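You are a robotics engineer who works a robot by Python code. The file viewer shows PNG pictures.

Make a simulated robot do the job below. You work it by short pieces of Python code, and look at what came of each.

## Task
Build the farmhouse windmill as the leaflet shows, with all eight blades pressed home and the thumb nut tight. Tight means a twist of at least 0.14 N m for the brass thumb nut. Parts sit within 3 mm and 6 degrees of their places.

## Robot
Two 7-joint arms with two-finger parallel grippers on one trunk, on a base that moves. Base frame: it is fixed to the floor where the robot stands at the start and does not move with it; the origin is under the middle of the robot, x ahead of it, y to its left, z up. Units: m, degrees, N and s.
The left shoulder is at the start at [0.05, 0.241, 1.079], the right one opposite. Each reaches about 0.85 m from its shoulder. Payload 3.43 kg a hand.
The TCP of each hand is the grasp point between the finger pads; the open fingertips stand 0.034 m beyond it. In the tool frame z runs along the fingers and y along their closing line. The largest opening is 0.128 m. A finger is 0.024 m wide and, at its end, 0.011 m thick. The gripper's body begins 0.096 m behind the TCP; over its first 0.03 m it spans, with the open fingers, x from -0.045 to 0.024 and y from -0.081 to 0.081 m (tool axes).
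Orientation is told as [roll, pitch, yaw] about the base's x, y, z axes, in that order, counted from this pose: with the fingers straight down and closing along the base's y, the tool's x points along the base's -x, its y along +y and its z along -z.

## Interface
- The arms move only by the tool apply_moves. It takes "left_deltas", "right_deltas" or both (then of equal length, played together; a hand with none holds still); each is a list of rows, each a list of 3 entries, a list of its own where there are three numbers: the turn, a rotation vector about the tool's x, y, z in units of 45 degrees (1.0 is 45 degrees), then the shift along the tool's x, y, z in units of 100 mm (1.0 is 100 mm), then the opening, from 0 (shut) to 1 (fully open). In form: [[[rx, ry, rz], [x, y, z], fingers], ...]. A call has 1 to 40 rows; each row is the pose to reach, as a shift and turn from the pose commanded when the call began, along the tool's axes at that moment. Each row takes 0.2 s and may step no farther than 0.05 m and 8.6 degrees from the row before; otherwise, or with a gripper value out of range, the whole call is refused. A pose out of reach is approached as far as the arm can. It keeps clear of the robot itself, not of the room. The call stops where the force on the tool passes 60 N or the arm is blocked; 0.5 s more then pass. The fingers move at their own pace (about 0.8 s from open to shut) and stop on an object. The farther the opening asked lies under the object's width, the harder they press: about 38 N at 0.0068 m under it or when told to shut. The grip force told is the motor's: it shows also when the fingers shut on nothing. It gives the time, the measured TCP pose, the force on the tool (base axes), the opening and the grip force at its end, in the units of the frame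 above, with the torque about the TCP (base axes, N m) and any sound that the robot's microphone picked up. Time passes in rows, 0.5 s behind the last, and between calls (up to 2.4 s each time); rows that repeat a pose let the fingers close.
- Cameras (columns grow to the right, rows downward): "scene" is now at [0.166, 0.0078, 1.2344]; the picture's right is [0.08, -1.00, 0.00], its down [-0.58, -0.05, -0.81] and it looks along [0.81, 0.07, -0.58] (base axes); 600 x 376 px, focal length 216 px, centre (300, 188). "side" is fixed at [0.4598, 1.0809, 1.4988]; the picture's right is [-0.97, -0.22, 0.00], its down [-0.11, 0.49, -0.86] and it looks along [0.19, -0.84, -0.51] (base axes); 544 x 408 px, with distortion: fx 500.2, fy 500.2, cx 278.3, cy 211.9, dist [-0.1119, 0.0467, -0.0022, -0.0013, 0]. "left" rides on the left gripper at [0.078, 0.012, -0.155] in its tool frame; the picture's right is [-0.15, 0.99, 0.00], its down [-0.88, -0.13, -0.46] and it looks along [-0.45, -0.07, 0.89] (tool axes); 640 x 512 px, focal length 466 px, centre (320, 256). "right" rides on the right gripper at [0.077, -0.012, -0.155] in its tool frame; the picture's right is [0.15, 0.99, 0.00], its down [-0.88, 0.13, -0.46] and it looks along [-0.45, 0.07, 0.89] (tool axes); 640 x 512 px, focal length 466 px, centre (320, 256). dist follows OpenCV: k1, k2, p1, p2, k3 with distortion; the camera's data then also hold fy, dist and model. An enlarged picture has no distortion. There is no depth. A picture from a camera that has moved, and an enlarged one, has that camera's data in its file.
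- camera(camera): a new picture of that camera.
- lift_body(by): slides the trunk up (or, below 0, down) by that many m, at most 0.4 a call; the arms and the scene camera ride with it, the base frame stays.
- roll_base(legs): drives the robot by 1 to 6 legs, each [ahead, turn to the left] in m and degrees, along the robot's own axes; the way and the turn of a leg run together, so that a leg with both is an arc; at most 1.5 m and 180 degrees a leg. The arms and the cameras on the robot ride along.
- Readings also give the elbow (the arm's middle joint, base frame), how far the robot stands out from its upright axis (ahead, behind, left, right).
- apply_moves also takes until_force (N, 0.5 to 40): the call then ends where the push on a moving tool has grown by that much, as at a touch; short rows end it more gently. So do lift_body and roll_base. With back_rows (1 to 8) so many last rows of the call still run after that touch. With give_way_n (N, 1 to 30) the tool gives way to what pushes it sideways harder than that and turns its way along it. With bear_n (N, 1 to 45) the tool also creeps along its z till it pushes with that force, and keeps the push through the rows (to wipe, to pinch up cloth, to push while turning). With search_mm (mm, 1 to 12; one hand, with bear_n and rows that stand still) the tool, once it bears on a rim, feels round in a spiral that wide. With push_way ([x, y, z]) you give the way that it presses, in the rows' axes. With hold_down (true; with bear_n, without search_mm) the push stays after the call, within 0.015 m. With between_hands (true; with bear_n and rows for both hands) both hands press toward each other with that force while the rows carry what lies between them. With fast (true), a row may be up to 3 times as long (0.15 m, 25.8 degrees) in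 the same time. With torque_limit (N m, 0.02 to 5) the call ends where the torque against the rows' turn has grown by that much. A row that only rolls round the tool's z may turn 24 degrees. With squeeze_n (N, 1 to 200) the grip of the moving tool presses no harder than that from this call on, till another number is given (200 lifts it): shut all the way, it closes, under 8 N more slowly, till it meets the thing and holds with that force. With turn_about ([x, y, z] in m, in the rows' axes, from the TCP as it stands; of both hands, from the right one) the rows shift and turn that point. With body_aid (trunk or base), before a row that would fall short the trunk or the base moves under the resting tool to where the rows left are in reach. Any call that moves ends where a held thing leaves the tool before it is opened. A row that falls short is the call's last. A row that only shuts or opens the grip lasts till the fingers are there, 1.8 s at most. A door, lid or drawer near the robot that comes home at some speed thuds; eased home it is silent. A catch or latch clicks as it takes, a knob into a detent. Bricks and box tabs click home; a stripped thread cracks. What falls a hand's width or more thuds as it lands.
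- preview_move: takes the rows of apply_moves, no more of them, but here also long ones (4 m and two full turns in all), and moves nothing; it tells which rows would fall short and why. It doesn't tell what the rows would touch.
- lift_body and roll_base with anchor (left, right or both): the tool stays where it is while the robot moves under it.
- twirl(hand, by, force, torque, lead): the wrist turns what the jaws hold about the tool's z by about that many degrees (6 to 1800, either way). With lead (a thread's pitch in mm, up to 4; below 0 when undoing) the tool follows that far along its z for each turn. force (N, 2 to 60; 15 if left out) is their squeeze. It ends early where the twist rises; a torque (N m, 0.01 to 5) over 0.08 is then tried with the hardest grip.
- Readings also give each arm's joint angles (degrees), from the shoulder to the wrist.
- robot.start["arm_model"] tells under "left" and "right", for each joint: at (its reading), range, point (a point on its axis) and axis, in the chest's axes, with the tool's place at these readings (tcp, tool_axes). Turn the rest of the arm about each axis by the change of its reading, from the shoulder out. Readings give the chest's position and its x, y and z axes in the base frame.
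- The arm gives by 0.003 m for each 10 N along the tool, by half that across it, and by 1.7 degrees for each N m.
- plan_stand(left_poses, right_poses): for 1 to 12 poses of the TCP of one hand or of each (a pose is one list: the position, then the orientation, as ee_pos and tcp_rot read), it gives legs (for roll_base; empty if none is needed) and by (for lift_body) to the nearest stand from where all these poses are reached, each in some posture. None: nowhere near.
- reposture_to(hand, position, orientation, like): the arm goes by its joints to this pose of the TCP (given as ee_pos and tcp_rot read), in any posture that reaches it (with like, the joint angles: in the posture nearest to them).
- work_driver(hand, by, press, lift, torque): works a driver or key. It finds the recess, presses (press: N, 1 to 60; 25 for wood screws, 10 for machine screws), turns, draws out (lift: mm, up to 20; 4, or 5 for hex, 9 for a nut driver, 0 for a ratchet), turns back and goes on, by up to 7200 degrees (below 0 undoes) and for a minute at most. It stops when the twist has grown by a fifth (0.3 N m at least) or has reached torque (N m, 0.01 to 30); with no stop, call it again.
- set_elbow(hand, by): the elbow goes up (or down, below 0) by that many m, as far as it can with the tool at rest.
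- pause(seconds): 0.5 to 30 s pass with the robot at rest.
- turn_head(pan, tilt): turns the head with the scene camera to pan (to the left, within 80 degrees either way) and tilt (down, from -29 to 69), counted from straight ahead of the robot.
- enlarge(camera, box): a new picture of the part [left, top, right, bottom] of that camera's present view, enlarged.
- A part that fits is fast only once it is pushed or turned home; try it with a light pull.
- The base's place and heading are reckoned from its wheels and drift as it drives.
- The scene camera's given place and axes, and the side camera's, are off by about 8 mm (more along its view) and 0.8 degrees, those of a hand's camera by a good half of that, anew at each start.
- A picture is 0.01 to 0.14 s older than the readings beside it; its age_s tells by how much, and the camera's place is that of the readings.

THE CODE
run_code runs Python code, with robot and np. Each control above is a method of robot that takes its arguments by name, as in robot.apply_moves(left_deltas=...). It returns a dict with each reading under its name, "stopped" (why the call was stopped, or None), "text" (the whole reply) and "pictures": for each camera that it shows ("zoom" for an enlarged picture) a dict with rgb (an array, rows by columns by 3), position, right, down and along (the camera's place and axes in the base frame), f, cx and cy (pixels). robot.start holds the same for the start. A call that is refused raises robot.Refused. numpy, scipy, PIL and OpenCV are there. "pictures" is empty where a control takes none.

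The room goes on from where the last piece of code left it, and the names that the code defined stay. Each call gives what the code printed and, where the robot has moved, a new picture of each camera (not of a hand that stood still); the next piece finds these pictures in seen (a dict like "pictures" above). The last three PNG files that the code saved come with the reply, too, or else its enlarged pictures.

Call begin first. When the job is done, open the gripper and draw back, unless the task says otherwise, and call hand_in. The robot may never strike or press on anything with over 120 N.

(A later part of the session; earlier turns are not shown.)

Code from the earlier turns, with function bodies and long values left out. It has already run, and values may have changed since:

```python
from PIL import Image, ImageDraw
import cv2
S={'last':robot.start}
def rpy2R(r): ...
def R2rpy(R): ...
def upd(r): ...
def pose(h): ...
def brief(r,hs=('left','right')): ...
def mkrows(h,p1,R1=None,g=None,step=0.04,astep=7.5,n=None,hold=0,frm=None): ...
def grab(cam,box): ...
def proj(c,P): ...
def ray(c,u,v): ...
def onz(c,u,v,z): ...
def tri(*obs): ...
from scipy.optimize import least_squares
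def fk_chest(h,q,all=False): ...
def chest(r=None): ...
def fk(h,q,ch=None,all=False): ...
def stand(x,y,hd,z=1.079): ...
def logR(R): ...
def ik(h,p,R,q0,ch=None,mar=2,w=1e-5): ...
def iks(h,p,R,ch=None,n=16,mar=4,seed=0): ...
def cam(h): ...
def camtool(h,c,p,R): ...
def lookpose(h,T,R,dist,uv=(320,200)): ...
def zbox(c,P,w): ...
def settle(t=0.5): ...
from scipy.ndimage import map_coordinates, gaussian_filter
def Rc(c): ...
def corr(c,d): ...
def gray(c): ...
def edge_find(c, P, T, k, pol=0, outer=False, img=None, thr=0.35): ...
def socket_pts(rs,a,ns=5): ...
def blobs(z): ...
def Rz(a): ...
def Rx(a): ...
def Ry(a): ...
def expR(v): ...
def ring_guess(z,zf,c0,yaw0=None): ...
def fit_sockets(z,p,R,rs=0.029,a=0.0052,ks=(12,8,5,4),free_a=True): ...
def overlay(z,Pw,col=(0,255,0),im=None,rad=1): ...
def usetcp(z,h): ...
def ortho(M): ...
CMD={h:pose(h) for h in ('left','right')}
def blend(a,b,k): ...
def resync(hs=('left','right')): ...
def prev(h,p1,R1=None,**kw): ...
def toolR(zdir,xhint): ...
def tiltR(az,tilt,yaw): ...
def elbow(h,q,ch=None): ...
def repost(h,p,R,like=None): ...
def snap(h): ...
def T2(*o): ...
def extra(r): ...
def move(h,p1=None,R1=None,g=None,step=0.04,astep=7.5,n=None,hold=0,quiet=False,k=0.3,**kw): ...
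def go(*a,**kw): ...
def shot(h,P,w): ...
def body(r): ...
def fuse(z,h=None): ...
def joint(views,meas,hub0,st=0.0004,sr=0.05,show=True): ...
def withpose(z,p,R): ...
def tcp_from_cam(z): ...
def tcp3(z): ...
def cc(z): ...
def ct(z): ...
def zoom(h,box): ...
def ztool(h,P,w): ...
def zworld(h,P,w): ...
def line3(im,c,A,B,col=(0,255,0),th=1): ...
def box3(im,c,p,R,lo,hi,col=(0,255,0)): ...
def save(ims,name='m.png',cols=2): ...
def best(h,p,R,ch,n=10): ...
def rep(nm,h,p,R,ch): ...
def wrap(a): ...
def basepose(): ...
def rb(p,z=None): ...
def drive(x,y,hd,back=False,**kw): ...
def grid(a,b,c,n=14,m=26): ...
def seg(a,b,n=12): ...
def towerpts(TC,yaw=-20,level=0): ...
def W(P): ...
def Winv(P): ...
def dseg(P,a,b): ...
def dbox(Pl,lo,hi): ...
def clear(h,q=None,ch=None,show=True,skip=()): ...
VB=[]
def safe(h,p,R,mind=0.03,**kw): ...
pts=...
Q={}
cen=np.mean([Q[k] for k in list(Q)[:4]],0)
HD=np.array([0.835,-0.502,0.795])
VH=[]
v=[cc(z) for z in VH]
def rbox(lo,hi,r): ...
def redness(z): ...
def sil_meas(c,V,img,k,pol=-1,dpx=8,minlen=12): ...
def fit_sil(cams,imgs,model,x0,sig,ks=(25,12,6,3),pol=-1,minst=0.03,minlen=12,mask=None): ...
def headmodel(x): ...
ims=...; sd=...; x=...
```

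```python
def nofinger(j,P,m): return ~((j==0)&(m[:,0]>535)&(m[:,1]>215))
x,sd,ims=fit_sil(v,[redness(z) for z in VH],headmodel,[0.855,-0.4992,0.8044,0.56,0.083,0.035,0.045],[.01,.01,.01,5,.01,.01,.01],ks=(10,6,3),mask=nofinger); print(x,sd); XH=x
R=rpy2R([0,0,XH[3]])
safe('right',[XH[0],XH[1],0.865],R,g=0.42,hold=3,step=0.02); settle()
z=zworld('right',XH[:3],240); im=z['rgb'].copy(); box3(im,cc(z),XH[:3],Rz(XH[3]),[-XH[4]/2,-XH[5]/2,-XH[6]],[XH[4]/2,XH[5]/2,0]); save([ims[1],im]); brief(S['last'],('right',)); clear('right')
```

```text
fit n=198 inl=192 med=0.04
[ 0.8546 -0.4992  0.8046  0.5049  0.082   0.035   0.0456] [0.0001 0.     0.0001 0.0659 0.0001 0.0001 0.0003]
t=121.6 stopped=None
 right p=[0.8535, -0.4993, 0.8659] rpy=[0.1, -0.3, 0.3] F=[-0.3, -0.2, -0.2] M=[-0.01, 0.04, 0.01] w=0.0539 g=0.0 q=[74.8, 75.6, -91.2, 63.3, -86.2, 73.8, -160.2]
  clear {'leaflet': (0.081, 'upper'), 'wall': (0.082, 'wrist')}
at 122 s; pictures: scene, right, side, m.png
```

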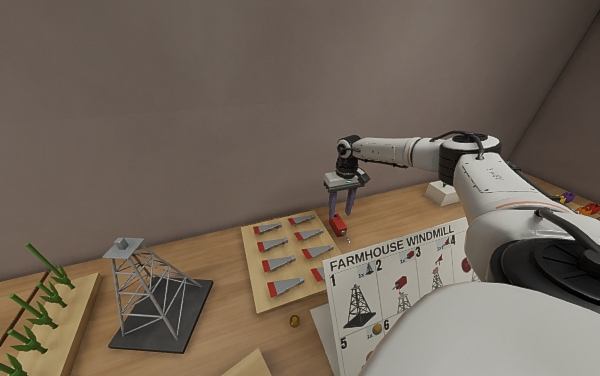

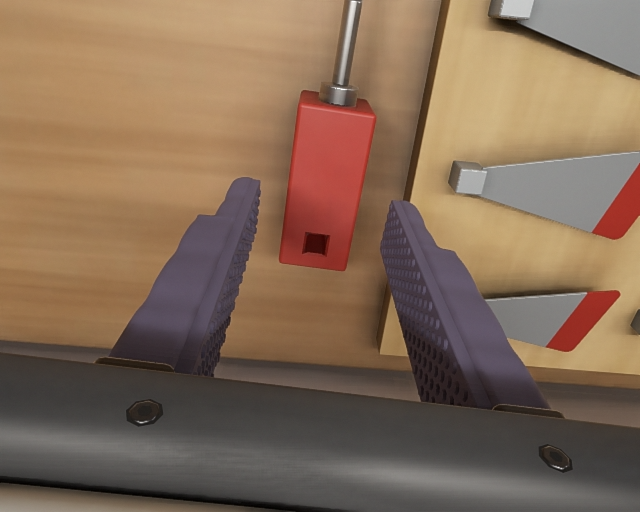

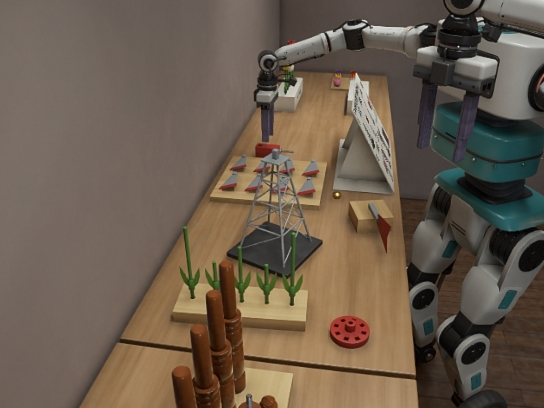

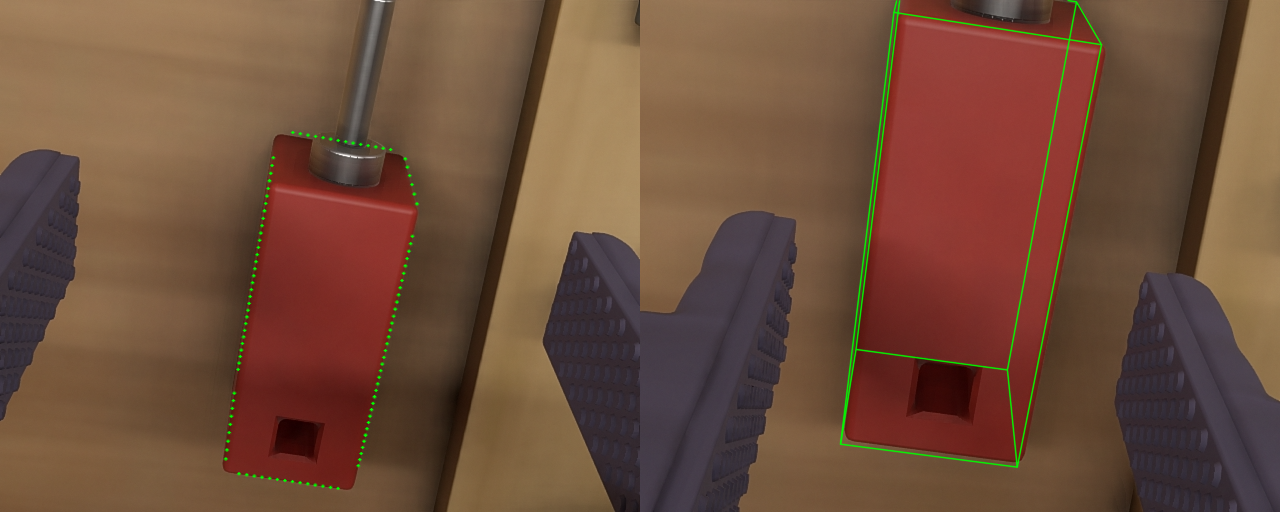

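```python
tgt=np.array([XH[0]+0.0003,XH[1]+0.0004,0.806])
q,e=ik('right',tgt,R,S['last']['right_joint angles']); print(q.round(0),e); clear('right',q)
r=move('right',tgt,R,step=0.01,until_force=8); clear('right')
assert not r['bad']
r=move('right',g=0.0,hold=5)
r=move('right',CMD['right'][0]+[0,0,0.06],step=0.015)
```

```text
[  67.   70.  -92.   56.  -83.   66. -163.] 8.196491745831223e-07
  clear {'leaflet': (0.06, 'upper'), 'wall': (0.079, 'wrist')}
t=124.5 stopped=None
 right p=[0.8536, -0.4989, 0.8066] rpy=[0.1, -0.3, 0.3] F=[0.5, 1.0, -0.3] M=[-0.01, -0.01, 0.03] w=0.0539 g=0.0 q=[67.3, 70.8, -92.2, 57.0, -83.0, 65.9, -162.5]
  err mm [-1.3 -0.1  0.6] deg 0.4 elbow [0.5862, -0.5603, 1.1633]
  clear {'leaflet': (0.061, 'upper'), 'wall': (0.081, 'wrist')}
t=126.2 stopped=None
 right p=[0.854, -0.4984, 0.8064] rpy=[0.1, 0.0, 0.4] F=[0.5, 0.2, -0.3] M=[-0.02, -0.03, 0.0] w=0.0354 g=37.9 q=[67.3, 70.4, -92.0, 56.2, -82.7, 66.4, -163.0]
  err mm [-0.5  0.4  0.2] deg 0.1 elbow [0.5864, -0.562, 1.1576]
t=127.7 stopped=None
 right p=[0.8547, -0.4995, 0.8653] rpy=[0.1, 0.0, 0.4] F=[0.5, 0.8, -1.6] M=[0.02, -0.04, 0.01] w=0.0354 g=37.7 q=[73.6, 75.1, -89.6, 62.8, -86.4, 74.4, -160.3]
  err mm [ 0.3 -0.8 -0.9] deg 0.1 elbow [0.5766, -0.5815, 1.1778]
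at 128 s; pictures: scene, right, side
```

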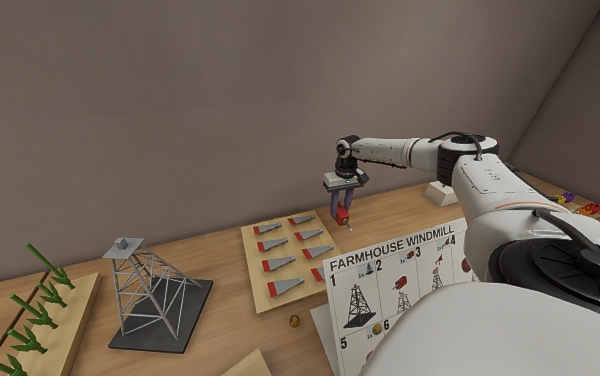

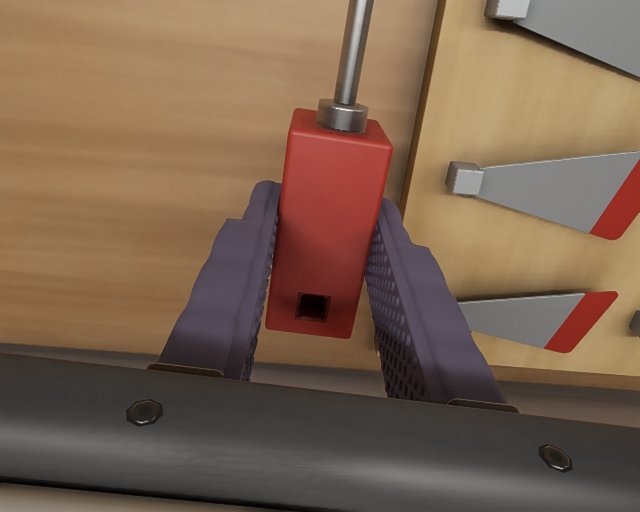

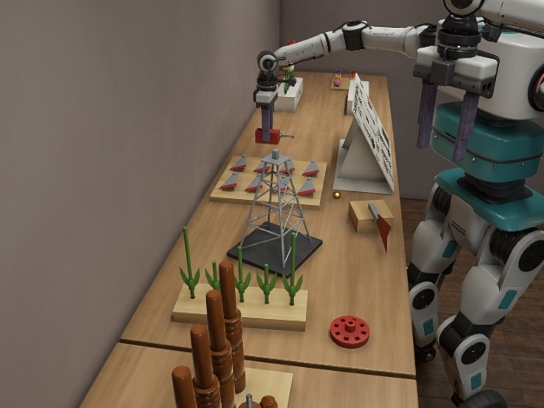

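```python
settle()
z=ztool('right',[0.01,0,0.005],340); c=ct(z)
def headtool(x): return rbox([-0.041,-0.0177,0],[0.041,0.0177,0.045],0.0015)@expR(np.radians(x[3:6])).T+x[:3]
def nof(j,P,m): return (np.abs(P[:,0])>0.022)
x,sd,ims=fit_sil([c],[redness(z)],headtool,[0,0,0.0017,0,0,0],[.003,.002,.001,.3,.5,1],ks=(12,6,3),mask=nof); print(x,sd); HT=x
safe('right',[0.78,-0.35,1.0],rpy2R([0,0,-20]))
safe('right',[0.66,-0.20,1.13],rpy2R([0,0,-20]))
Rv=toolR([-0.1,1,0.1],[-1,0,0])
q,e=ik('right',np.array([0.62,-0.02,1.22]),Rv,S['last']['right_joint angles']); print(q.round(0),e); clear('right',q)
prev('right',[0.62,-0.02,1.22],Rv)
save(ims,cols=1)
```

```text
fit n=66 inl=66 med=0.26
[-0.0003 -0.0002  0.0028  0.0593 -0.2072 -0.1197] [0.0002 0.0001 0.0002 0.194  0.4382 0.0983]
[  41.   56.  -32.  121.  -67.   23. -126.] 1.298202737602799e-05
  clear {'leaflet': (-0.019, 'upper')}
every row is in reach
at 132 s; pictures: scene, right, side, m.png
```

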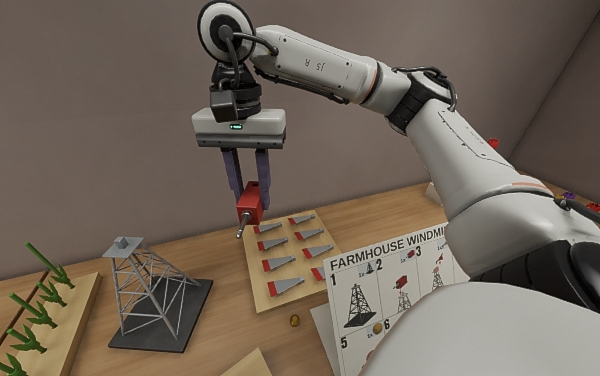

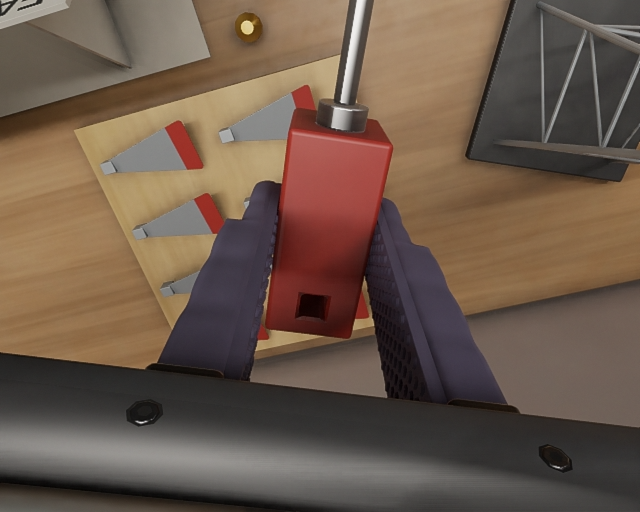

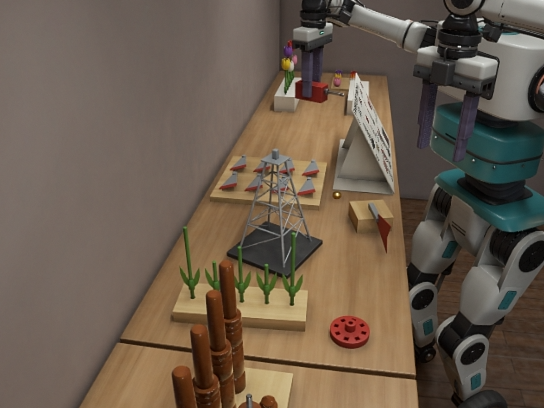

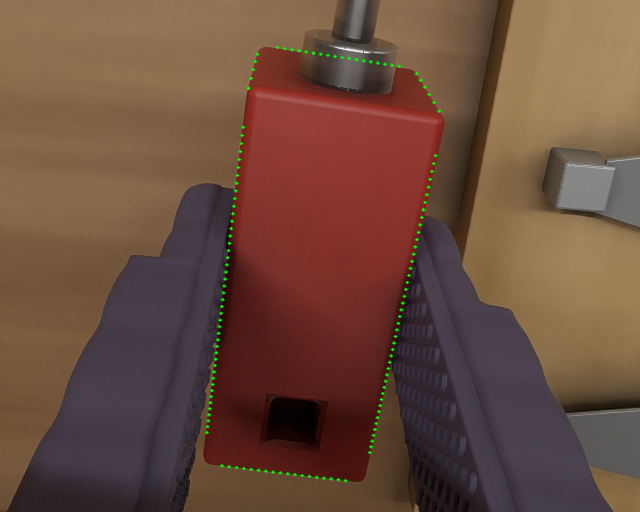

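```python
safe('right',[0.60,-0.18,1.15],rpy2R([0,0,-20]))
r=drive(0.125,-0.075,38)
upd(robot.turn_head(pan=-25,tilt=35)); brief(S['last']); clear('right')
Rv=toolR([-0.1,1,0.0],[-1,0,0])
for p in ([0.62,0.10,1.30],[0.66,0.15,1.30]):
    q,e=ik('right',np.array(p),Rv,S['last']['right_joint angles']); print(q.round(0),e,elbow('right',q)); clear('right',q)
```

```text
legs [[0.0, 72.686], [0.141, 0.0], [0.0, -67.678]]
base [0.1226, -0.073, 40.0] chest [0.1224, -0.0742, 1.2072] travel [-0.378, 0.023] stopped None
t=142.3 stopped=None
 left p=[0.2598, 0.3801, 1.1728] rpy=[-0.1, -0.1, 59.7] F=[-0.8, -0.6, 0.3] M=[0.01, -0.02, 0.0] w=0.0645 g=0.0 q=[139.5, 51.8, -115.0, 105.2, -58.2, 97.6, -111.4]
 right p=[0.5524, 0.0076, 1.1491] rpy=[0.0, 0.0, -13.0] F=[0.2, -0.1, -2.0] M=[0.0, 0.01, -0.01] w=0.0354 g=37.7 q=[114.8, 49.9, -85.9, 111.0, -66.2, 105.2, -62.1]
  clear {}
[  83.   79.  -64.  117.  -36.   25. -133.] 1.3063532623918006e-05 [ 0.5666 -0.4102  1.2067]
  clear {'leaflet': (0.104, 'upper')}
[  71.   64.  -48.  104.  -54.   32. -124.] 8.311934556212463e-06 [ 0.6013 -0.3434  1.1704]
  clear {'leaflet': (0.073, 'upper')}
at 142 s; pictures: scene, right, left, side
```

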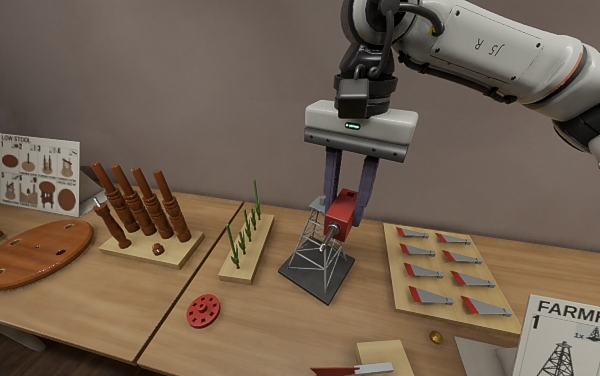

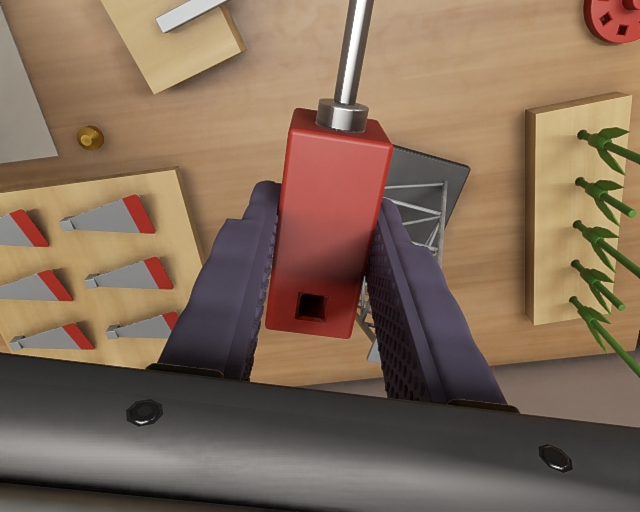

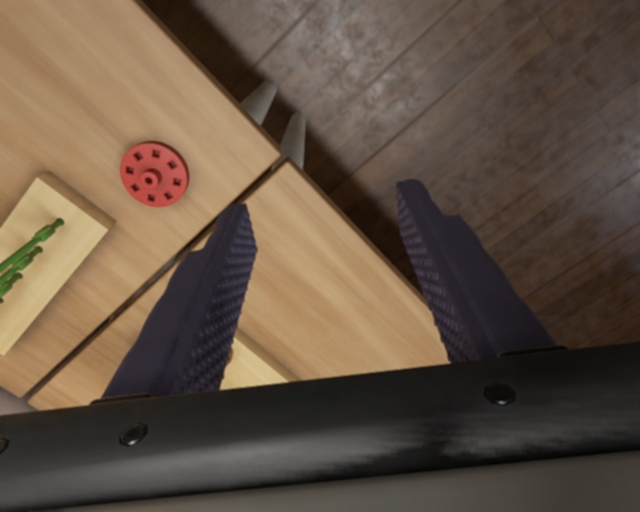

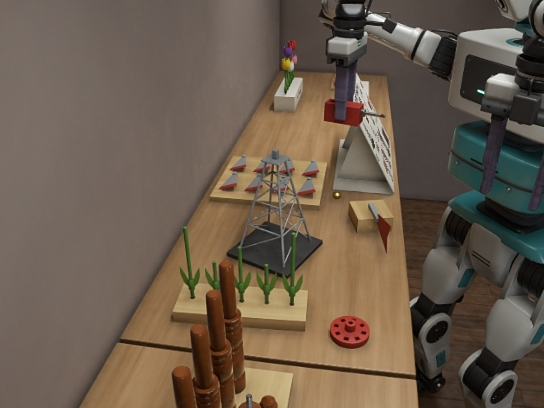

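```python
Rv=toolR([-0.1,1,0.1],[-1,0,0])
pm,Rm_=blend(CMD['right'],(np.array([0.58,0.16,1.27]),Rv),0.5)
safe('right',pm,Rm_); print(S['last']['right_elbow'])
safe('right',[0.58,0.16,1.27],Rv); settle(); print(S['last']['right_elbow'])
p,R=pose('right'); cs=cam('side'); zs=grab('side',zbox(cs,p+R@[0.02,0,0.047],100))
```

```text
[0.5893, -0.3682, 1.246]
[0.594, -0.3657, 1.1802]
at 147 s; pictures: scene, right, side, 200_zoom.png
```

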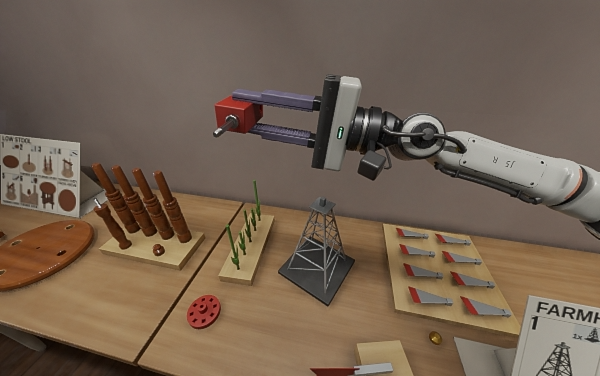

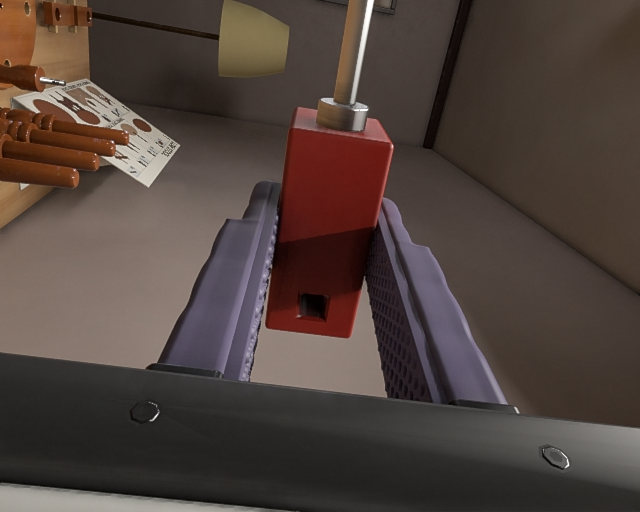

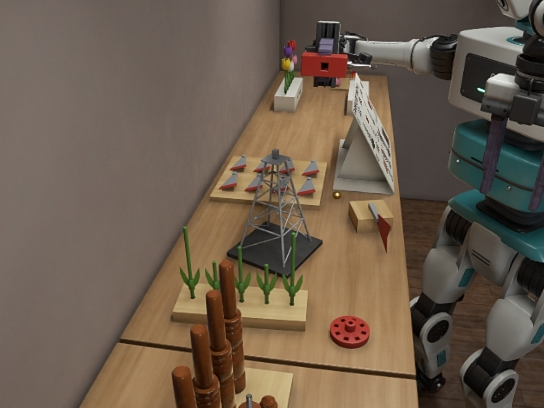

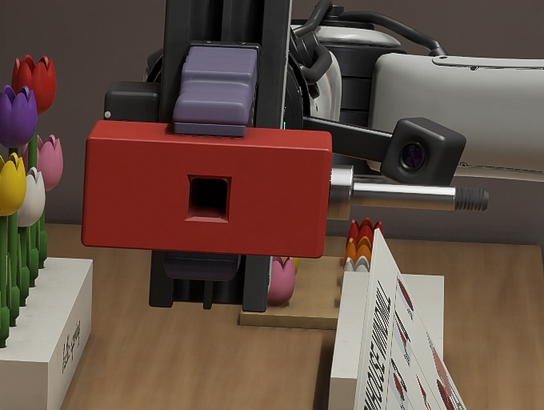

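```python
def onplane(c,u,v,p0,n):
    o,d=ray(c,u,v); return o+d*((np.array(p0)-o)@n)/(d@n)
f0=p+R@[0,0,0.047]
L=lambda u,v,pp=f0: (R.T@(onplane(zs,u,v,pp,R[:,2])-p))*1e3
for nm,uv in dict(lt=(85,140),lb=(82,246),rt=(331,150),rb=(322,257),h1=(188.5,175),h2=(232,177),h3=(228,222),h4=(185,220)).items(): print(nm,L(*uv).round(1))
f1=p+R@[0,0,0.0245]
for nm,uv in dict(collar=(351,190),sh_top=(400,183),sh_bot=(399,207),shoulder=(455,198),tip=(490,200),th_top=(470,188),th_bot=(469,211)).items(): print(nm,L(*uv,f1).round(1))
Image.fromarray(zs['rgb'][100:280,60:360]).resize((1200,720),Image.BICUBIC).save('u.png')
safe('right',pm,Rm_)
safe('right',[0.66,-0.03,1.15],rpy2R([0,0,-20])); settle()
```

```text
lt [-43.3  19.2  47. ]
lb [-42.7 -14.9  47. ]
rt [37.1 19.5 47. ]
rb [ 37.  -14.7  47. ]
h1 [-8.7  9.6 47. ]
h2 [ 5.6  9.6 47. ]
h3 [ 5.3 -4.8 47. ]
h4 [-8.9 -4.8 47. ]
collar [45.1  3.9 24.5]
sh_top [61.1  6.9 24.5]
sh_bot [61.5 -0.9 24.5]
shoulder [79.7  2.8 24.5]
tip [91.3  2.7 24.5]
th_top [84.3  6.3 24.5]
th_bot [84.8 -1.2 24.5]
at 151 s; pictures: scene, right, side, u.png
```

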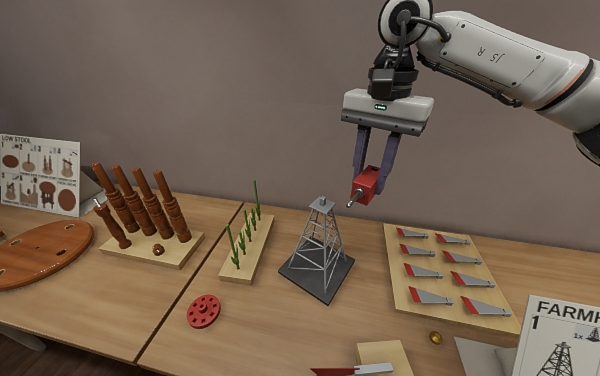

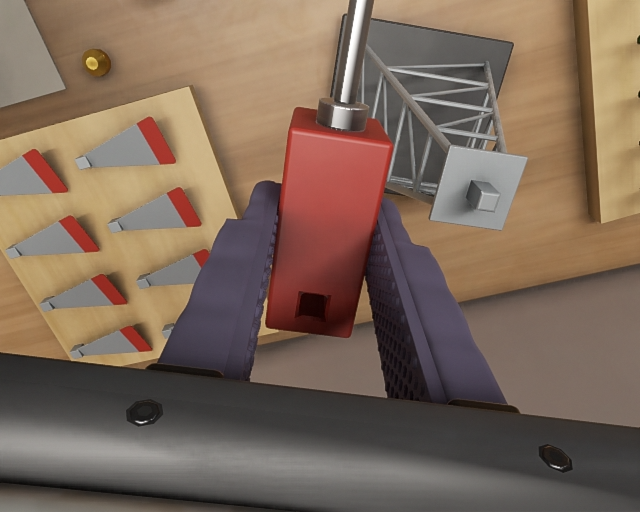

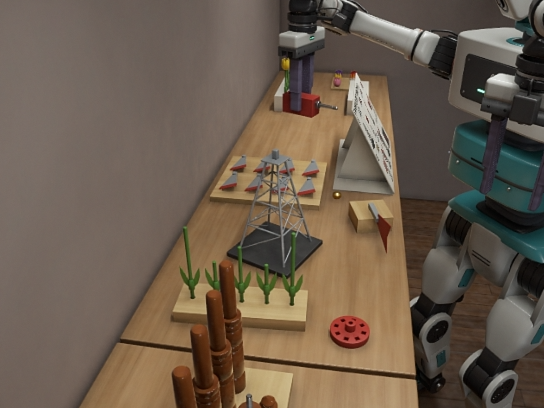

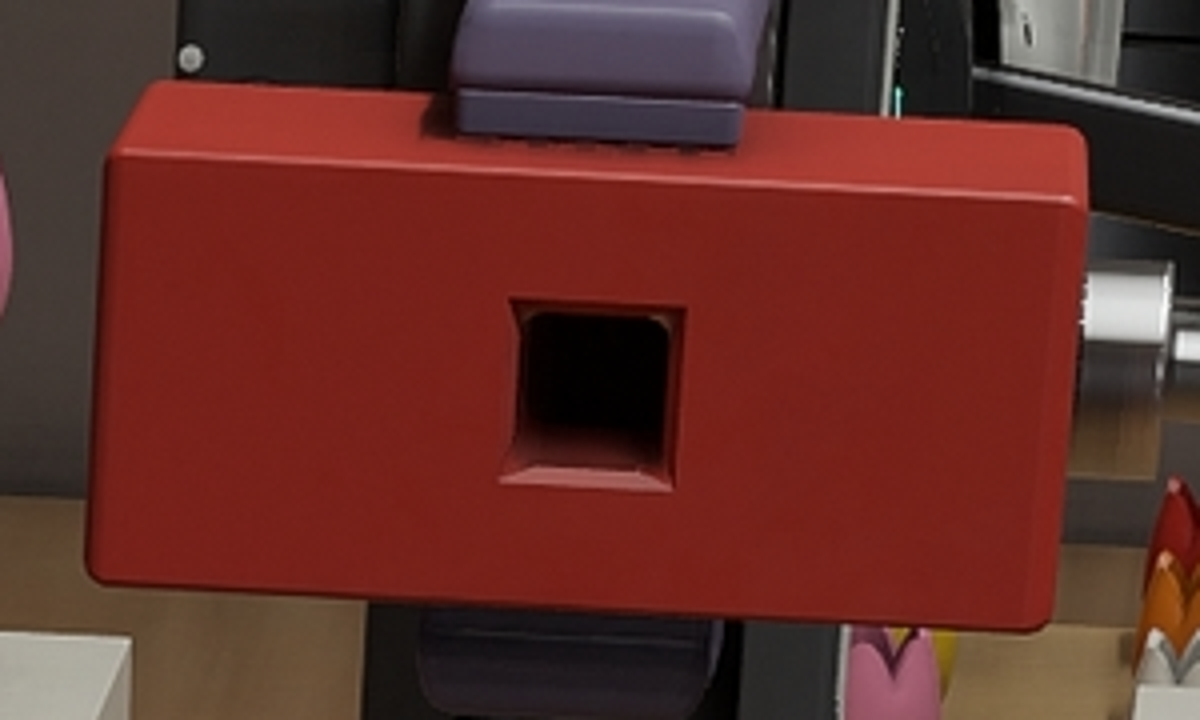

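```python
PG=np.array([0.70,0.059,1.025]); VT=[]
VT.append(zworld('right',PG,140))
safe('right',[0.73,0.125,1.13],rpy2R([0,0,-20])); settle(); VT.append(zworld('right',PG,160))
safe('right',[0.685,-0.01,1.11],rpy2R([0,0,-20])); settle(); VT.append(zworld('right',PG,160))
save([z['rgb'] for z in VT])
```

```text
at 154 s; pictures: scene, right, side, m.png
```

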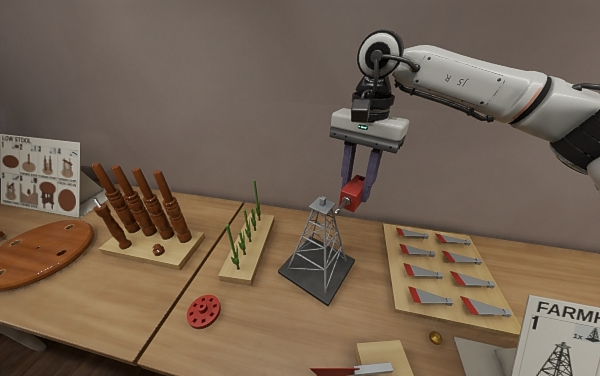

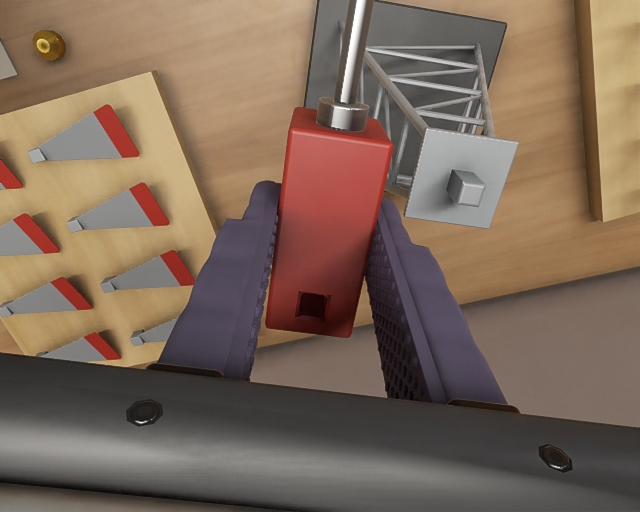

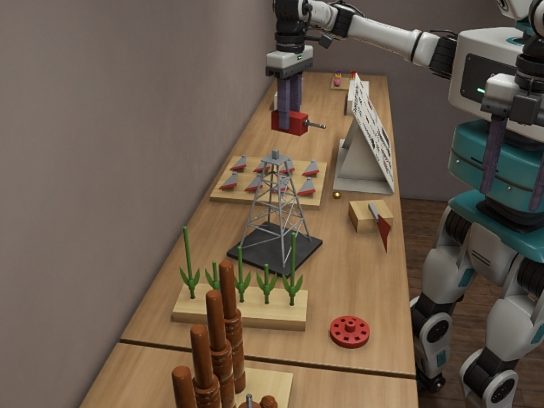

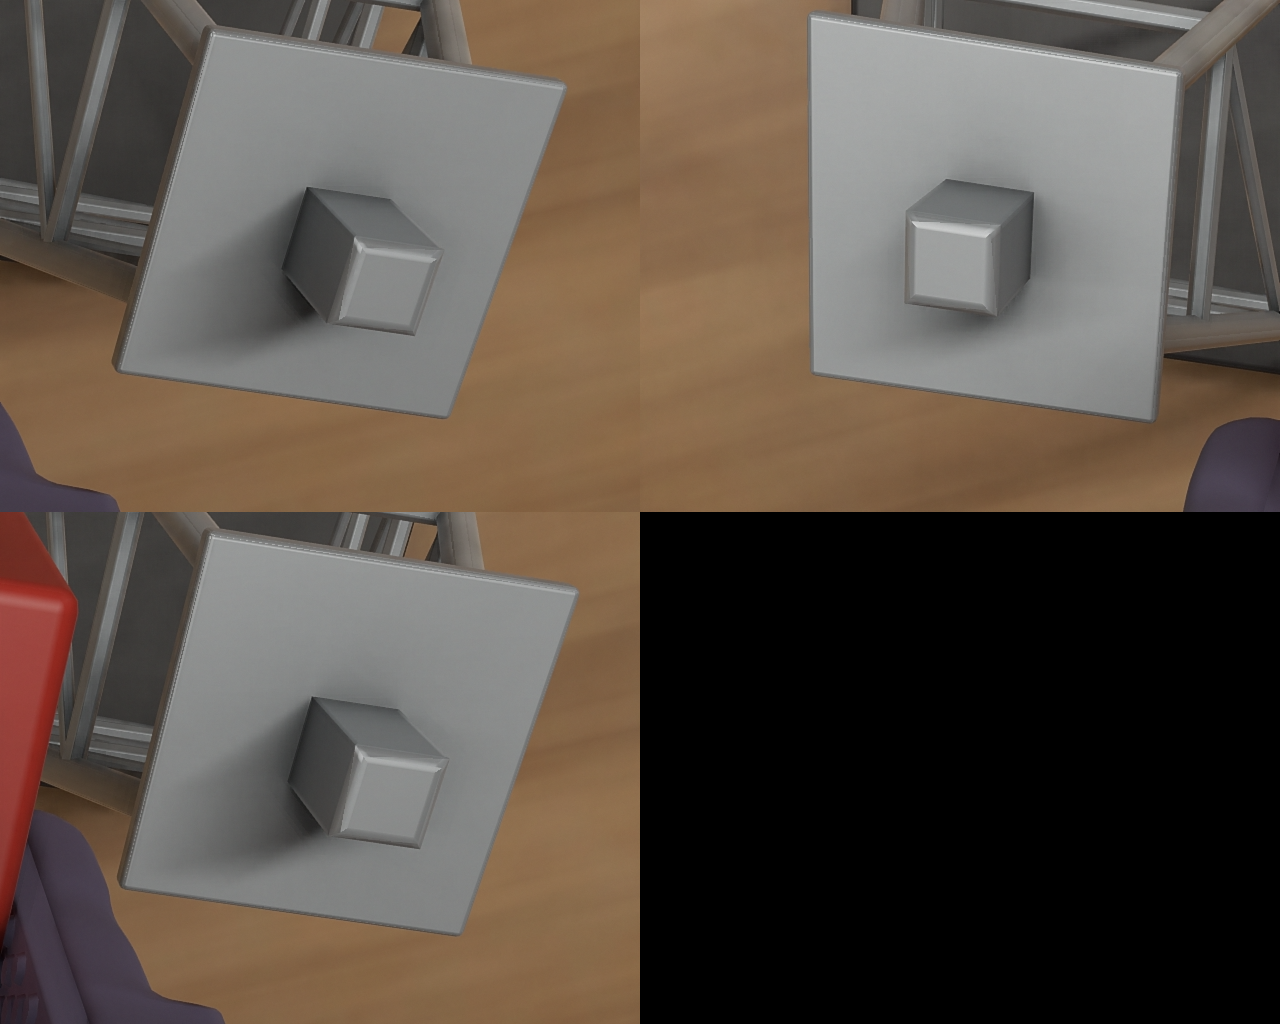

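```python
v=[cc(z) for z in VT]
pts={'plat fl':[(212,31),(171,16),(211,23)],'plat fr':[(566,86),(541,73),(578,80)],'plat rr':[(447,418),(515,422),(460,424)],'plat rl':[(118,371),(171,374),(123,375)],
'peg fl':[(356,235),(266,211),(355,232)],'peg fr':[(443,249),(360,224),(448,246)],'peg rr':[(415,335),(357,316),(420,337)],'peg rl':[(328,322),(265,303),(330,323)],
'foot fl':[(307,187),(307,179),(313,185)],'foot fr':[(391,199),(394,192),(400,198)]}
Q={}
for k,o in pts.items():
    Q[k],e=tri(*[(v[i],*o[i]) for i in range(3)]); print(k,Q[k],(e*1e3).round(1))
for pre in ('plat','peg'):
    A=np.array([Q[pre+' '+s] for s in ('fl','fr','rr','rl')]); d1=(A[2]+A[3]-A[0]-A[1])/2; d2=(A[1]+A[2]-A[0]-A[3])/2
    print(pre,A.mean(0),np.linalg.norm(d1),np.linalg.norm(d2),np.degrees(np.arctan2(d1[1],d1[0])),np.degrees(np.arctan2(d2[1],d2[0]))-90)
z=ztool('right',[0.01,0,0.005],340)
x,sd,ims=fit_sil([ct(z)],[redness(z)],headtool,[0,0,0.0022,0,0,0],[.003,.002,.001,.3,.5,1],ks=(12,6,3),mask=nof); print(x,sd); HT=x
```

```text
plat fl [0.6666 0.0481 1.0211] [0.3 0.3 0. ]
plat fr [0.6831 0.0941 1.0212] [0.4 0.4 0. ]
plat rr [0.7294 0.0775 1.0209] [0.4 0.5 0.1]
plat rl [0.7123 0.0314 1.0218] [0.4 0.2 0.1]
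peg fl [0.69   0.0592 1.0427] [0.3 0.2 0.2]
peg fr [0.6941 0.0702 1.0425] [0.4 0.4 0.1]
peg rr [0.7053 0.0663 1.0427] [0.4 0.4 0. ]
peg rl [0.7012 0.0552 1.0428] [0.4 0.3 0.1]
foot fl [0.6902 0.0592 1.0219] [0.4 0.4 0. ]
foot fr [0.6941 0.0704 1.022 ] [0.4 0.4 0.1]
plat [0.6979 0.0628 1.0212] 0.04889598180457843 0.048966993739646164 -19.89791736969066 -20.083599039692558
peg [0.6976 0.0627 1.0427] 0.011877712607616725 0.01178734885233623 -19.43113855652058 -20.235122290718465
fit n=66 inl=61 med=0.45
[ 0.0001 -0.0002  0.0028  0.0052 -0.0815 -0.0843] [0.0002 0.0001 0.0002 0.1897 0.3831 0.0945]
at 154 s; pictures: 214_zoom.png
```

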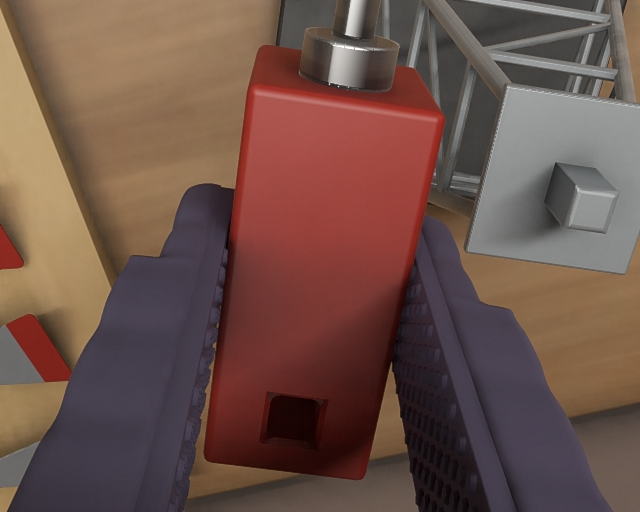

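```python
def fused(h):
    c=cam(h); c['h']=h; c['tcp']=pose(h); c['q']=S['last'][h+'_joint angles']; c['ch']=chest(); return tcp3(c)
def servo(h,p,R,it=2,tol=0.0005,**kw):
    p=np.array(p,float); go(h,p,R,**kw); settle()
    for i in range(it):
        m=fused(h); d=p-m[0]; dr=logR(R@m[1].T)
        if np.linalg.norm(d)<tol and np.degrees(np.linalg.norm(dr))<0.25: break
        k=0.85; go(h,CMD[h][0]+k*d,expR(k*dr)@CMD[h][1],k=0,hold=1); settle()
    m=fused(h); print('  servo err mm',((m[0]-p)*1e3).round(1),'deg',np.degrees(logR(m[1]@R.T)).round(2)); return m
def rel(h,d,**kw):
    kw.setdefault('k',0); return move(h,CMD[h][0]+np.array(d,float),**kw)
PEG=np.array([0.6977,0.0627,1.022]); TY=-20.0
R=rpy2R([0,0,TY]); off=R@np.array([0.0013,-0.0002,0])
go('right',np.r_[PEG[:2]-off[:2],1.115],R,step=0.02)
m=servo('right',np.r_[PEG[:2]-off[:2],1.097],R,step=0.01)
cs=cam('side'); zs=grab('side',zbox(cs,PEG+[0,0,0.02],92)); cs=cam('scene'); zs=grab('scene',zbox(cs,PEG+[0,0,0.02],100))
```

```text
servo err mm [ 0.3 -0.2  0.2] deg [-0.02 -0.02  0.05]
at 157 s; pictures: scene, right, side, 221_zoom.png, 223_zoom.png
```

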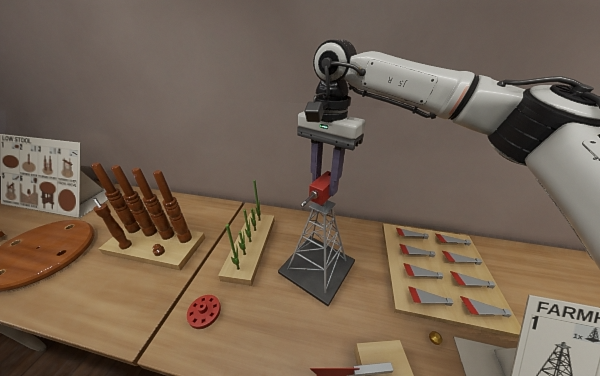

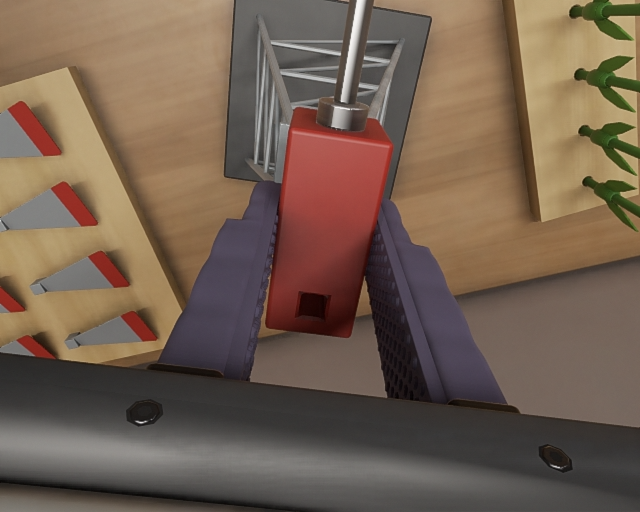

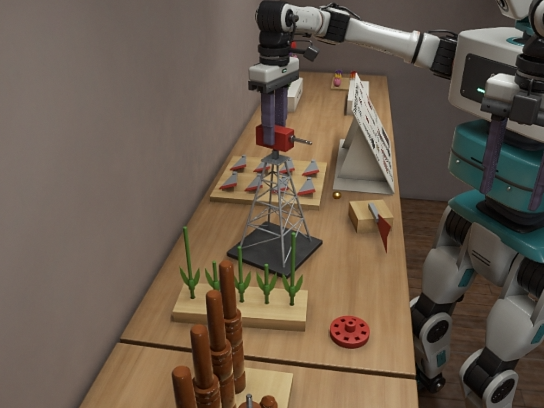

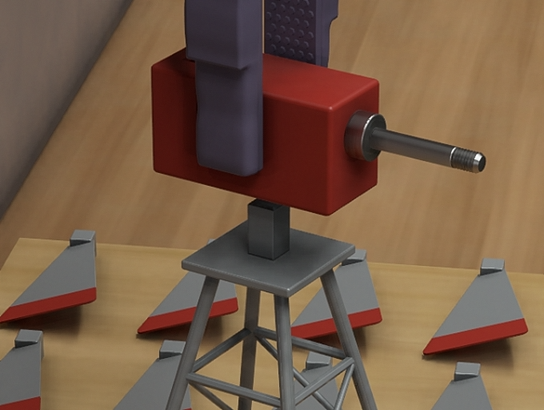

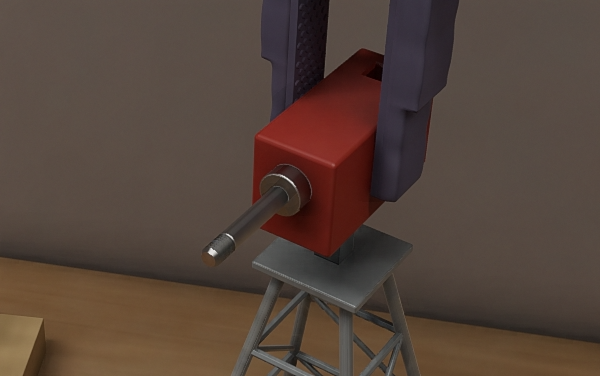

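```python
def creep(h,dirv,dist,stepmm=2,fmax=6,flat=5,hold=2,F0=None,show=True):
    dirv=np.array(dirv,float); dirv/=np.linalg.norm(dirv)
    if F0 is None: F0=np.array(settle(0.6)[h+'_force'])
    p0=pose(h)[0]; done=0; log=[]
    while done<dist-1e-6:
        s=min(stepmm*1e-3,dist-done); done+=s
        rows=mkrows(h,CMD[h][0]+dirv*s,CMD[h][1],n=1,frm=CMD[h]); r=upd(robot.apply_moves(**{h+'_deltas':rows+[rows[-1]]*hold}))
        CMD[h]=(CMD[h][0]+dirv*s,CMD[h][1]); extra(r)
        F=np.array(r[h+'_force'])-F0; fa=-F@dirv; fl=F+fa*dirv; mv=(pose(h)[0]-p0)@dirv; log.append((done,mv,fa))
        if show: print('  cmd %.1f moved %.1f axial %.1f lat %s M %s'%(done*1e3,mv*1e3,fa,fl.round(1),r[h+'_moment']))
        if r['stopped']: print('STOPPED',r['stopped']); resync((h,)); break
        if fa>fmax or np.linalg.norm(fl)>flat: break
    return log
F0=np.array(settle(1.0)['right_force']); print(F0)
lg=creep('right',[0,0,-1],0.030,3,fmax=7,F0=F0); brief(S['last'],('right',))
```

```text
[ 0.1  0.9 -1.7]
  cmd 3.0 moved 3.3 axial -0.3 lat [ 0.3 -0.2  0. ] M [0.01, 0.0, 0.03]
  cmd 6.0 moved 6.4 axial -0.9 lat [ 0.6 -0.8  0. ] M [-0.01, -0.01, 0.01]
  cmd 9.0 moved 8.5 axial 0.2 lat [ 0.2 -0.8  0. ] M [0.02, -0.03, -0.02]
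  cmd 12.0 moved 10.2 axial 3.5 lat [-1.  -1.1  0. ] M [-0.01, 0.05, -0.03]
  cmd 15.0 moved 15.7 axial 1.1 lat [-1.7 -0.9  0. ] M [0.03, 0.09, 0.0]
  cmd 18.0 moved 16.7 axial 0.1 lat [-3.   0.6  0. ] M [0.03, 0.12, 0.01]
  cmd 21.0 moved 20.3 axial 1.8 lat [-3.3 -1.9  0. ] M [-0.04, 0.11, 0.02]
  cmd 24.0 moved 24.6 axial 0.4 lat [-1.5  0.6  0. ] M [0.03, 0.08, 0.04]
  cmd 27.0 moved 28.4 axial 0.4 lat [-2.4 -0.5  0. ] M [0.04, 0.06, 0.04]
  cmd 30.0 moved 30.4 axial 3.0 lat [-3.1 -1.3  0. ] M [-0.02, 0.01, 0.01]
t=164.8 stopped=None
 right p=[0.6986, 0.0625, 1.0666] rpy=[0.0, 0.0, -20.0] F=[-3.0, -0.4, 1.3] M=[-0.02, 0.01, 0.01] w=0.0354 g=37.8 q=[102.0, 42.3, -91.7, 80.6, -82.2, 97.8, -81.4]
at 165 s; pictures: scene, right, side
```

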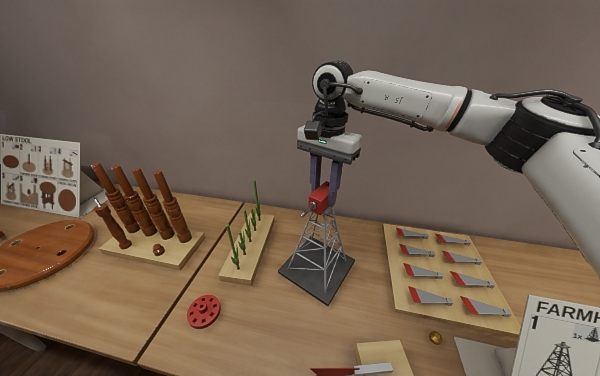

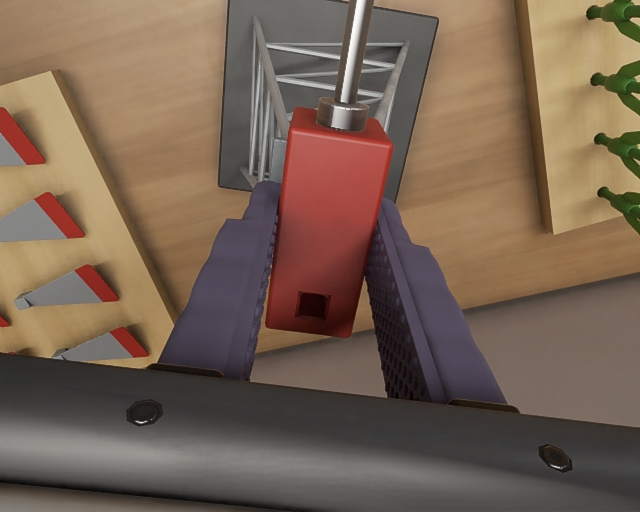

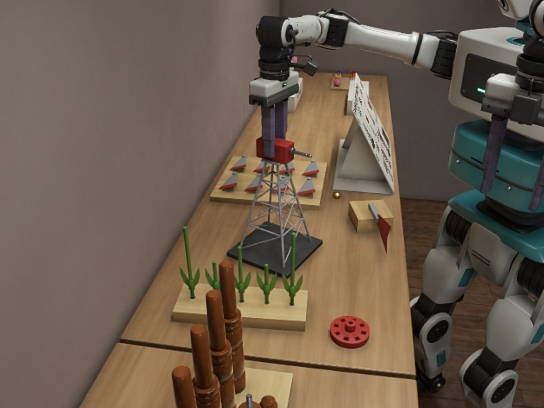

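```python
r=rel('right',[-0.0008,-0.0002,0],hold=2)
lg=creep('right',[0,0,-1],0.012,1.5,fmax=24,flat=8,F0=F0); brief(S['last'],('right',))
cs=cam('side'); zs=grab('side',zbox(cs,PEG+[0,0,0.02],92)); cs=cam('scene'); zs=grab('scene',zbox(cs,PEG+[0,0,0.02],100))
```

```text
t=165.5 stopped=None
 right p=[0.6986, 0.0625, 1.0666] rpy=[0.1, 0.0, -19.9] F=[-1.4, -0.4, -0.2] M=[0.04, -0.01, 0.03] w=0.0354 g=38.0 q=[102.1, 42.4, -91.7, 80.8, -82.2, 97.7, -81.3]
  err mm [ 0.2  0.3 -0.3] deg 0.1 elbow [0.6235, -0.2266, 1.2641]
  cmd 1.5 moved -0.4 axial 2.2 lat [ 0.7 -0.5  0. ] M [0.0, -0.01, -0.02]
  cmd 3.0 moved -0.4 axial 5.7 lat [ 1.  -2.3  0. ] M [0.0, 0.02, -0.05]
  cmd 4.5 moved -0.4 axial 8.5 lat [-1.3 -2.4  0. ] M [-0.03, -0.01, -0.02]
  cmd 6.0 moved -0.4 axial 10.8 lat [-1.4 -2.6  0. ] M [-0.07, -0.01, -0.01]
  cmd 7.5 moved -0.4 axial 13.0 lat [-0.9 -2.5  0. ] M [-0.05, 0.07, -0.03]
  cmd 9.0 moved -0.4 axial 14.5 lat [-1.1 -2.9  0. ] M [-0.09, 0.06, 0.0]
  cmd 10.5 moved -0.4 axial 17.3 lat [ 0.4 -3.7  0. ] M [-0.17, 0.12, -0.01]
  cmd 12.0 moved -0.4 axial 19.1 lat [ 0.5 -3.1  0. ] M [-0.19, 0.14, -0.01]
t=171.1 stopped=None
 right p=[0.6998, 0.0628, 1.067] rpy=[0.1, 0.0, -20.0] F=[0.6, -2.2, 17.4] M=[-0.19, 0.14, -0.01] w=0.0354 g=38.3 q=[101.8, 42.4, -91.6, 80.7, -82.3, 97.7, -81.4]
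at 171 s; pictures: scene, side, 247_zoom.png, 249_zoom.png
```

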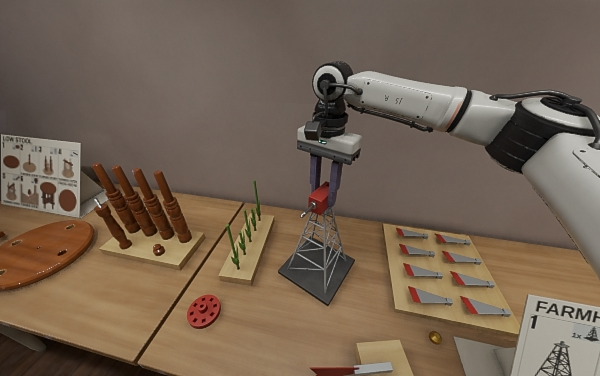

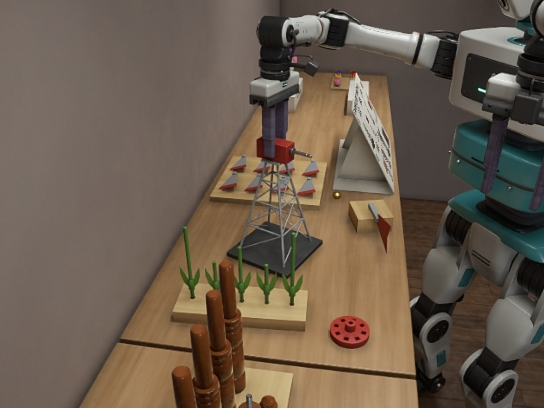

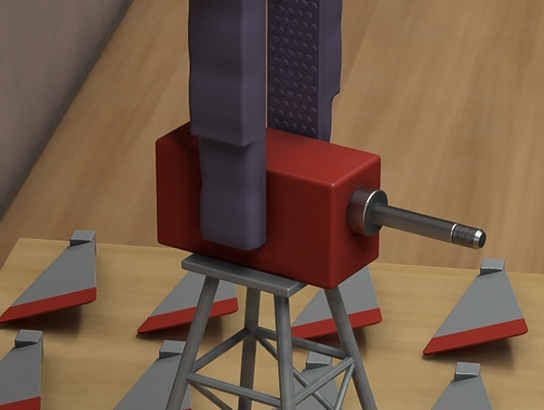

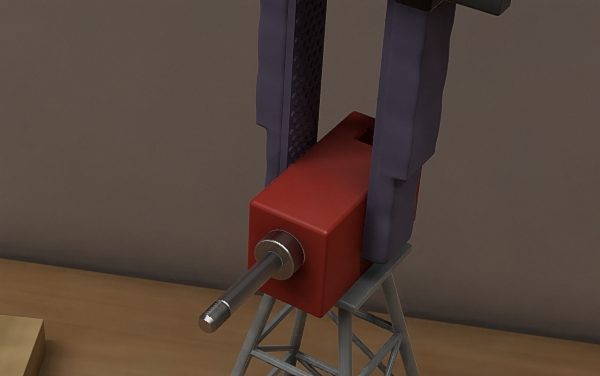

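```python
r=rel('right',[0,0,0.011],n=4,hold=2,quiet=True); 
CMD['right']=(CMD['right'][0],CMD['right'][1]); brief(r,('right',))
lg=creep('right',[0,0,1],0.005,1.0,fmax=5,flat=8,F0=F0); brief(S['last'],('right',))
cs=cam('side'); zs=grab('side',zbox(cs,PEG+[0,0,0.02],92))
```

```text
t=172.4 stopped=None
 right p=[0.7, 0.0629, 1.067] rpy=[0.1, 0.0, -20.0] F=[-0.1, 0.4, -0.8] M=[-0.01, -0.02, -0.01] w=0.0354 g=37.8 q=[102.0, 42.5, -91.5, 81.0, -82.3, 97.8, -81.1]
  cmd 1.0 moved 0.2 axial 0.8 lat [ 0.2 -0.9  0. ] M [0.04, -0.01, 0.0]
  cmd 2.0 moved 2.1 axial -1.0 lat [-0.2 -1.2  0. ] M [0.0, 0.0, 0.02]
  cmd 3.0 moved 2.1 axial 0.5 lat [-0.6 -2.   0. ] M [0.02, -0.01, 0.04]
  cmd 4.0 moved 4.1 axial -0.6 lat [-1.2 -1.3  0. ] M [0.0, 0.02, -0.01]
  cmd 5.0 moved 4.0 axial -0.8 lat [-0.2 -1.8  0. ] M [-0.05, 0.03, -0.04]
t=175.9 stopped=None
 right p=[0.6993, 0.0633, 1.071] rpy=[0.0, 0.0, -20.0] F=[-0.1, -0.9, -0.9] M=[-0.05, 0.03, -0.04] w=0.0354 g=37.8 q=[102.3, 42.3, -91.4, 80.6, -82.1, 98.3, -81.3]
at 176 s; pictures: scene, right, side, 258_zoom.png
```

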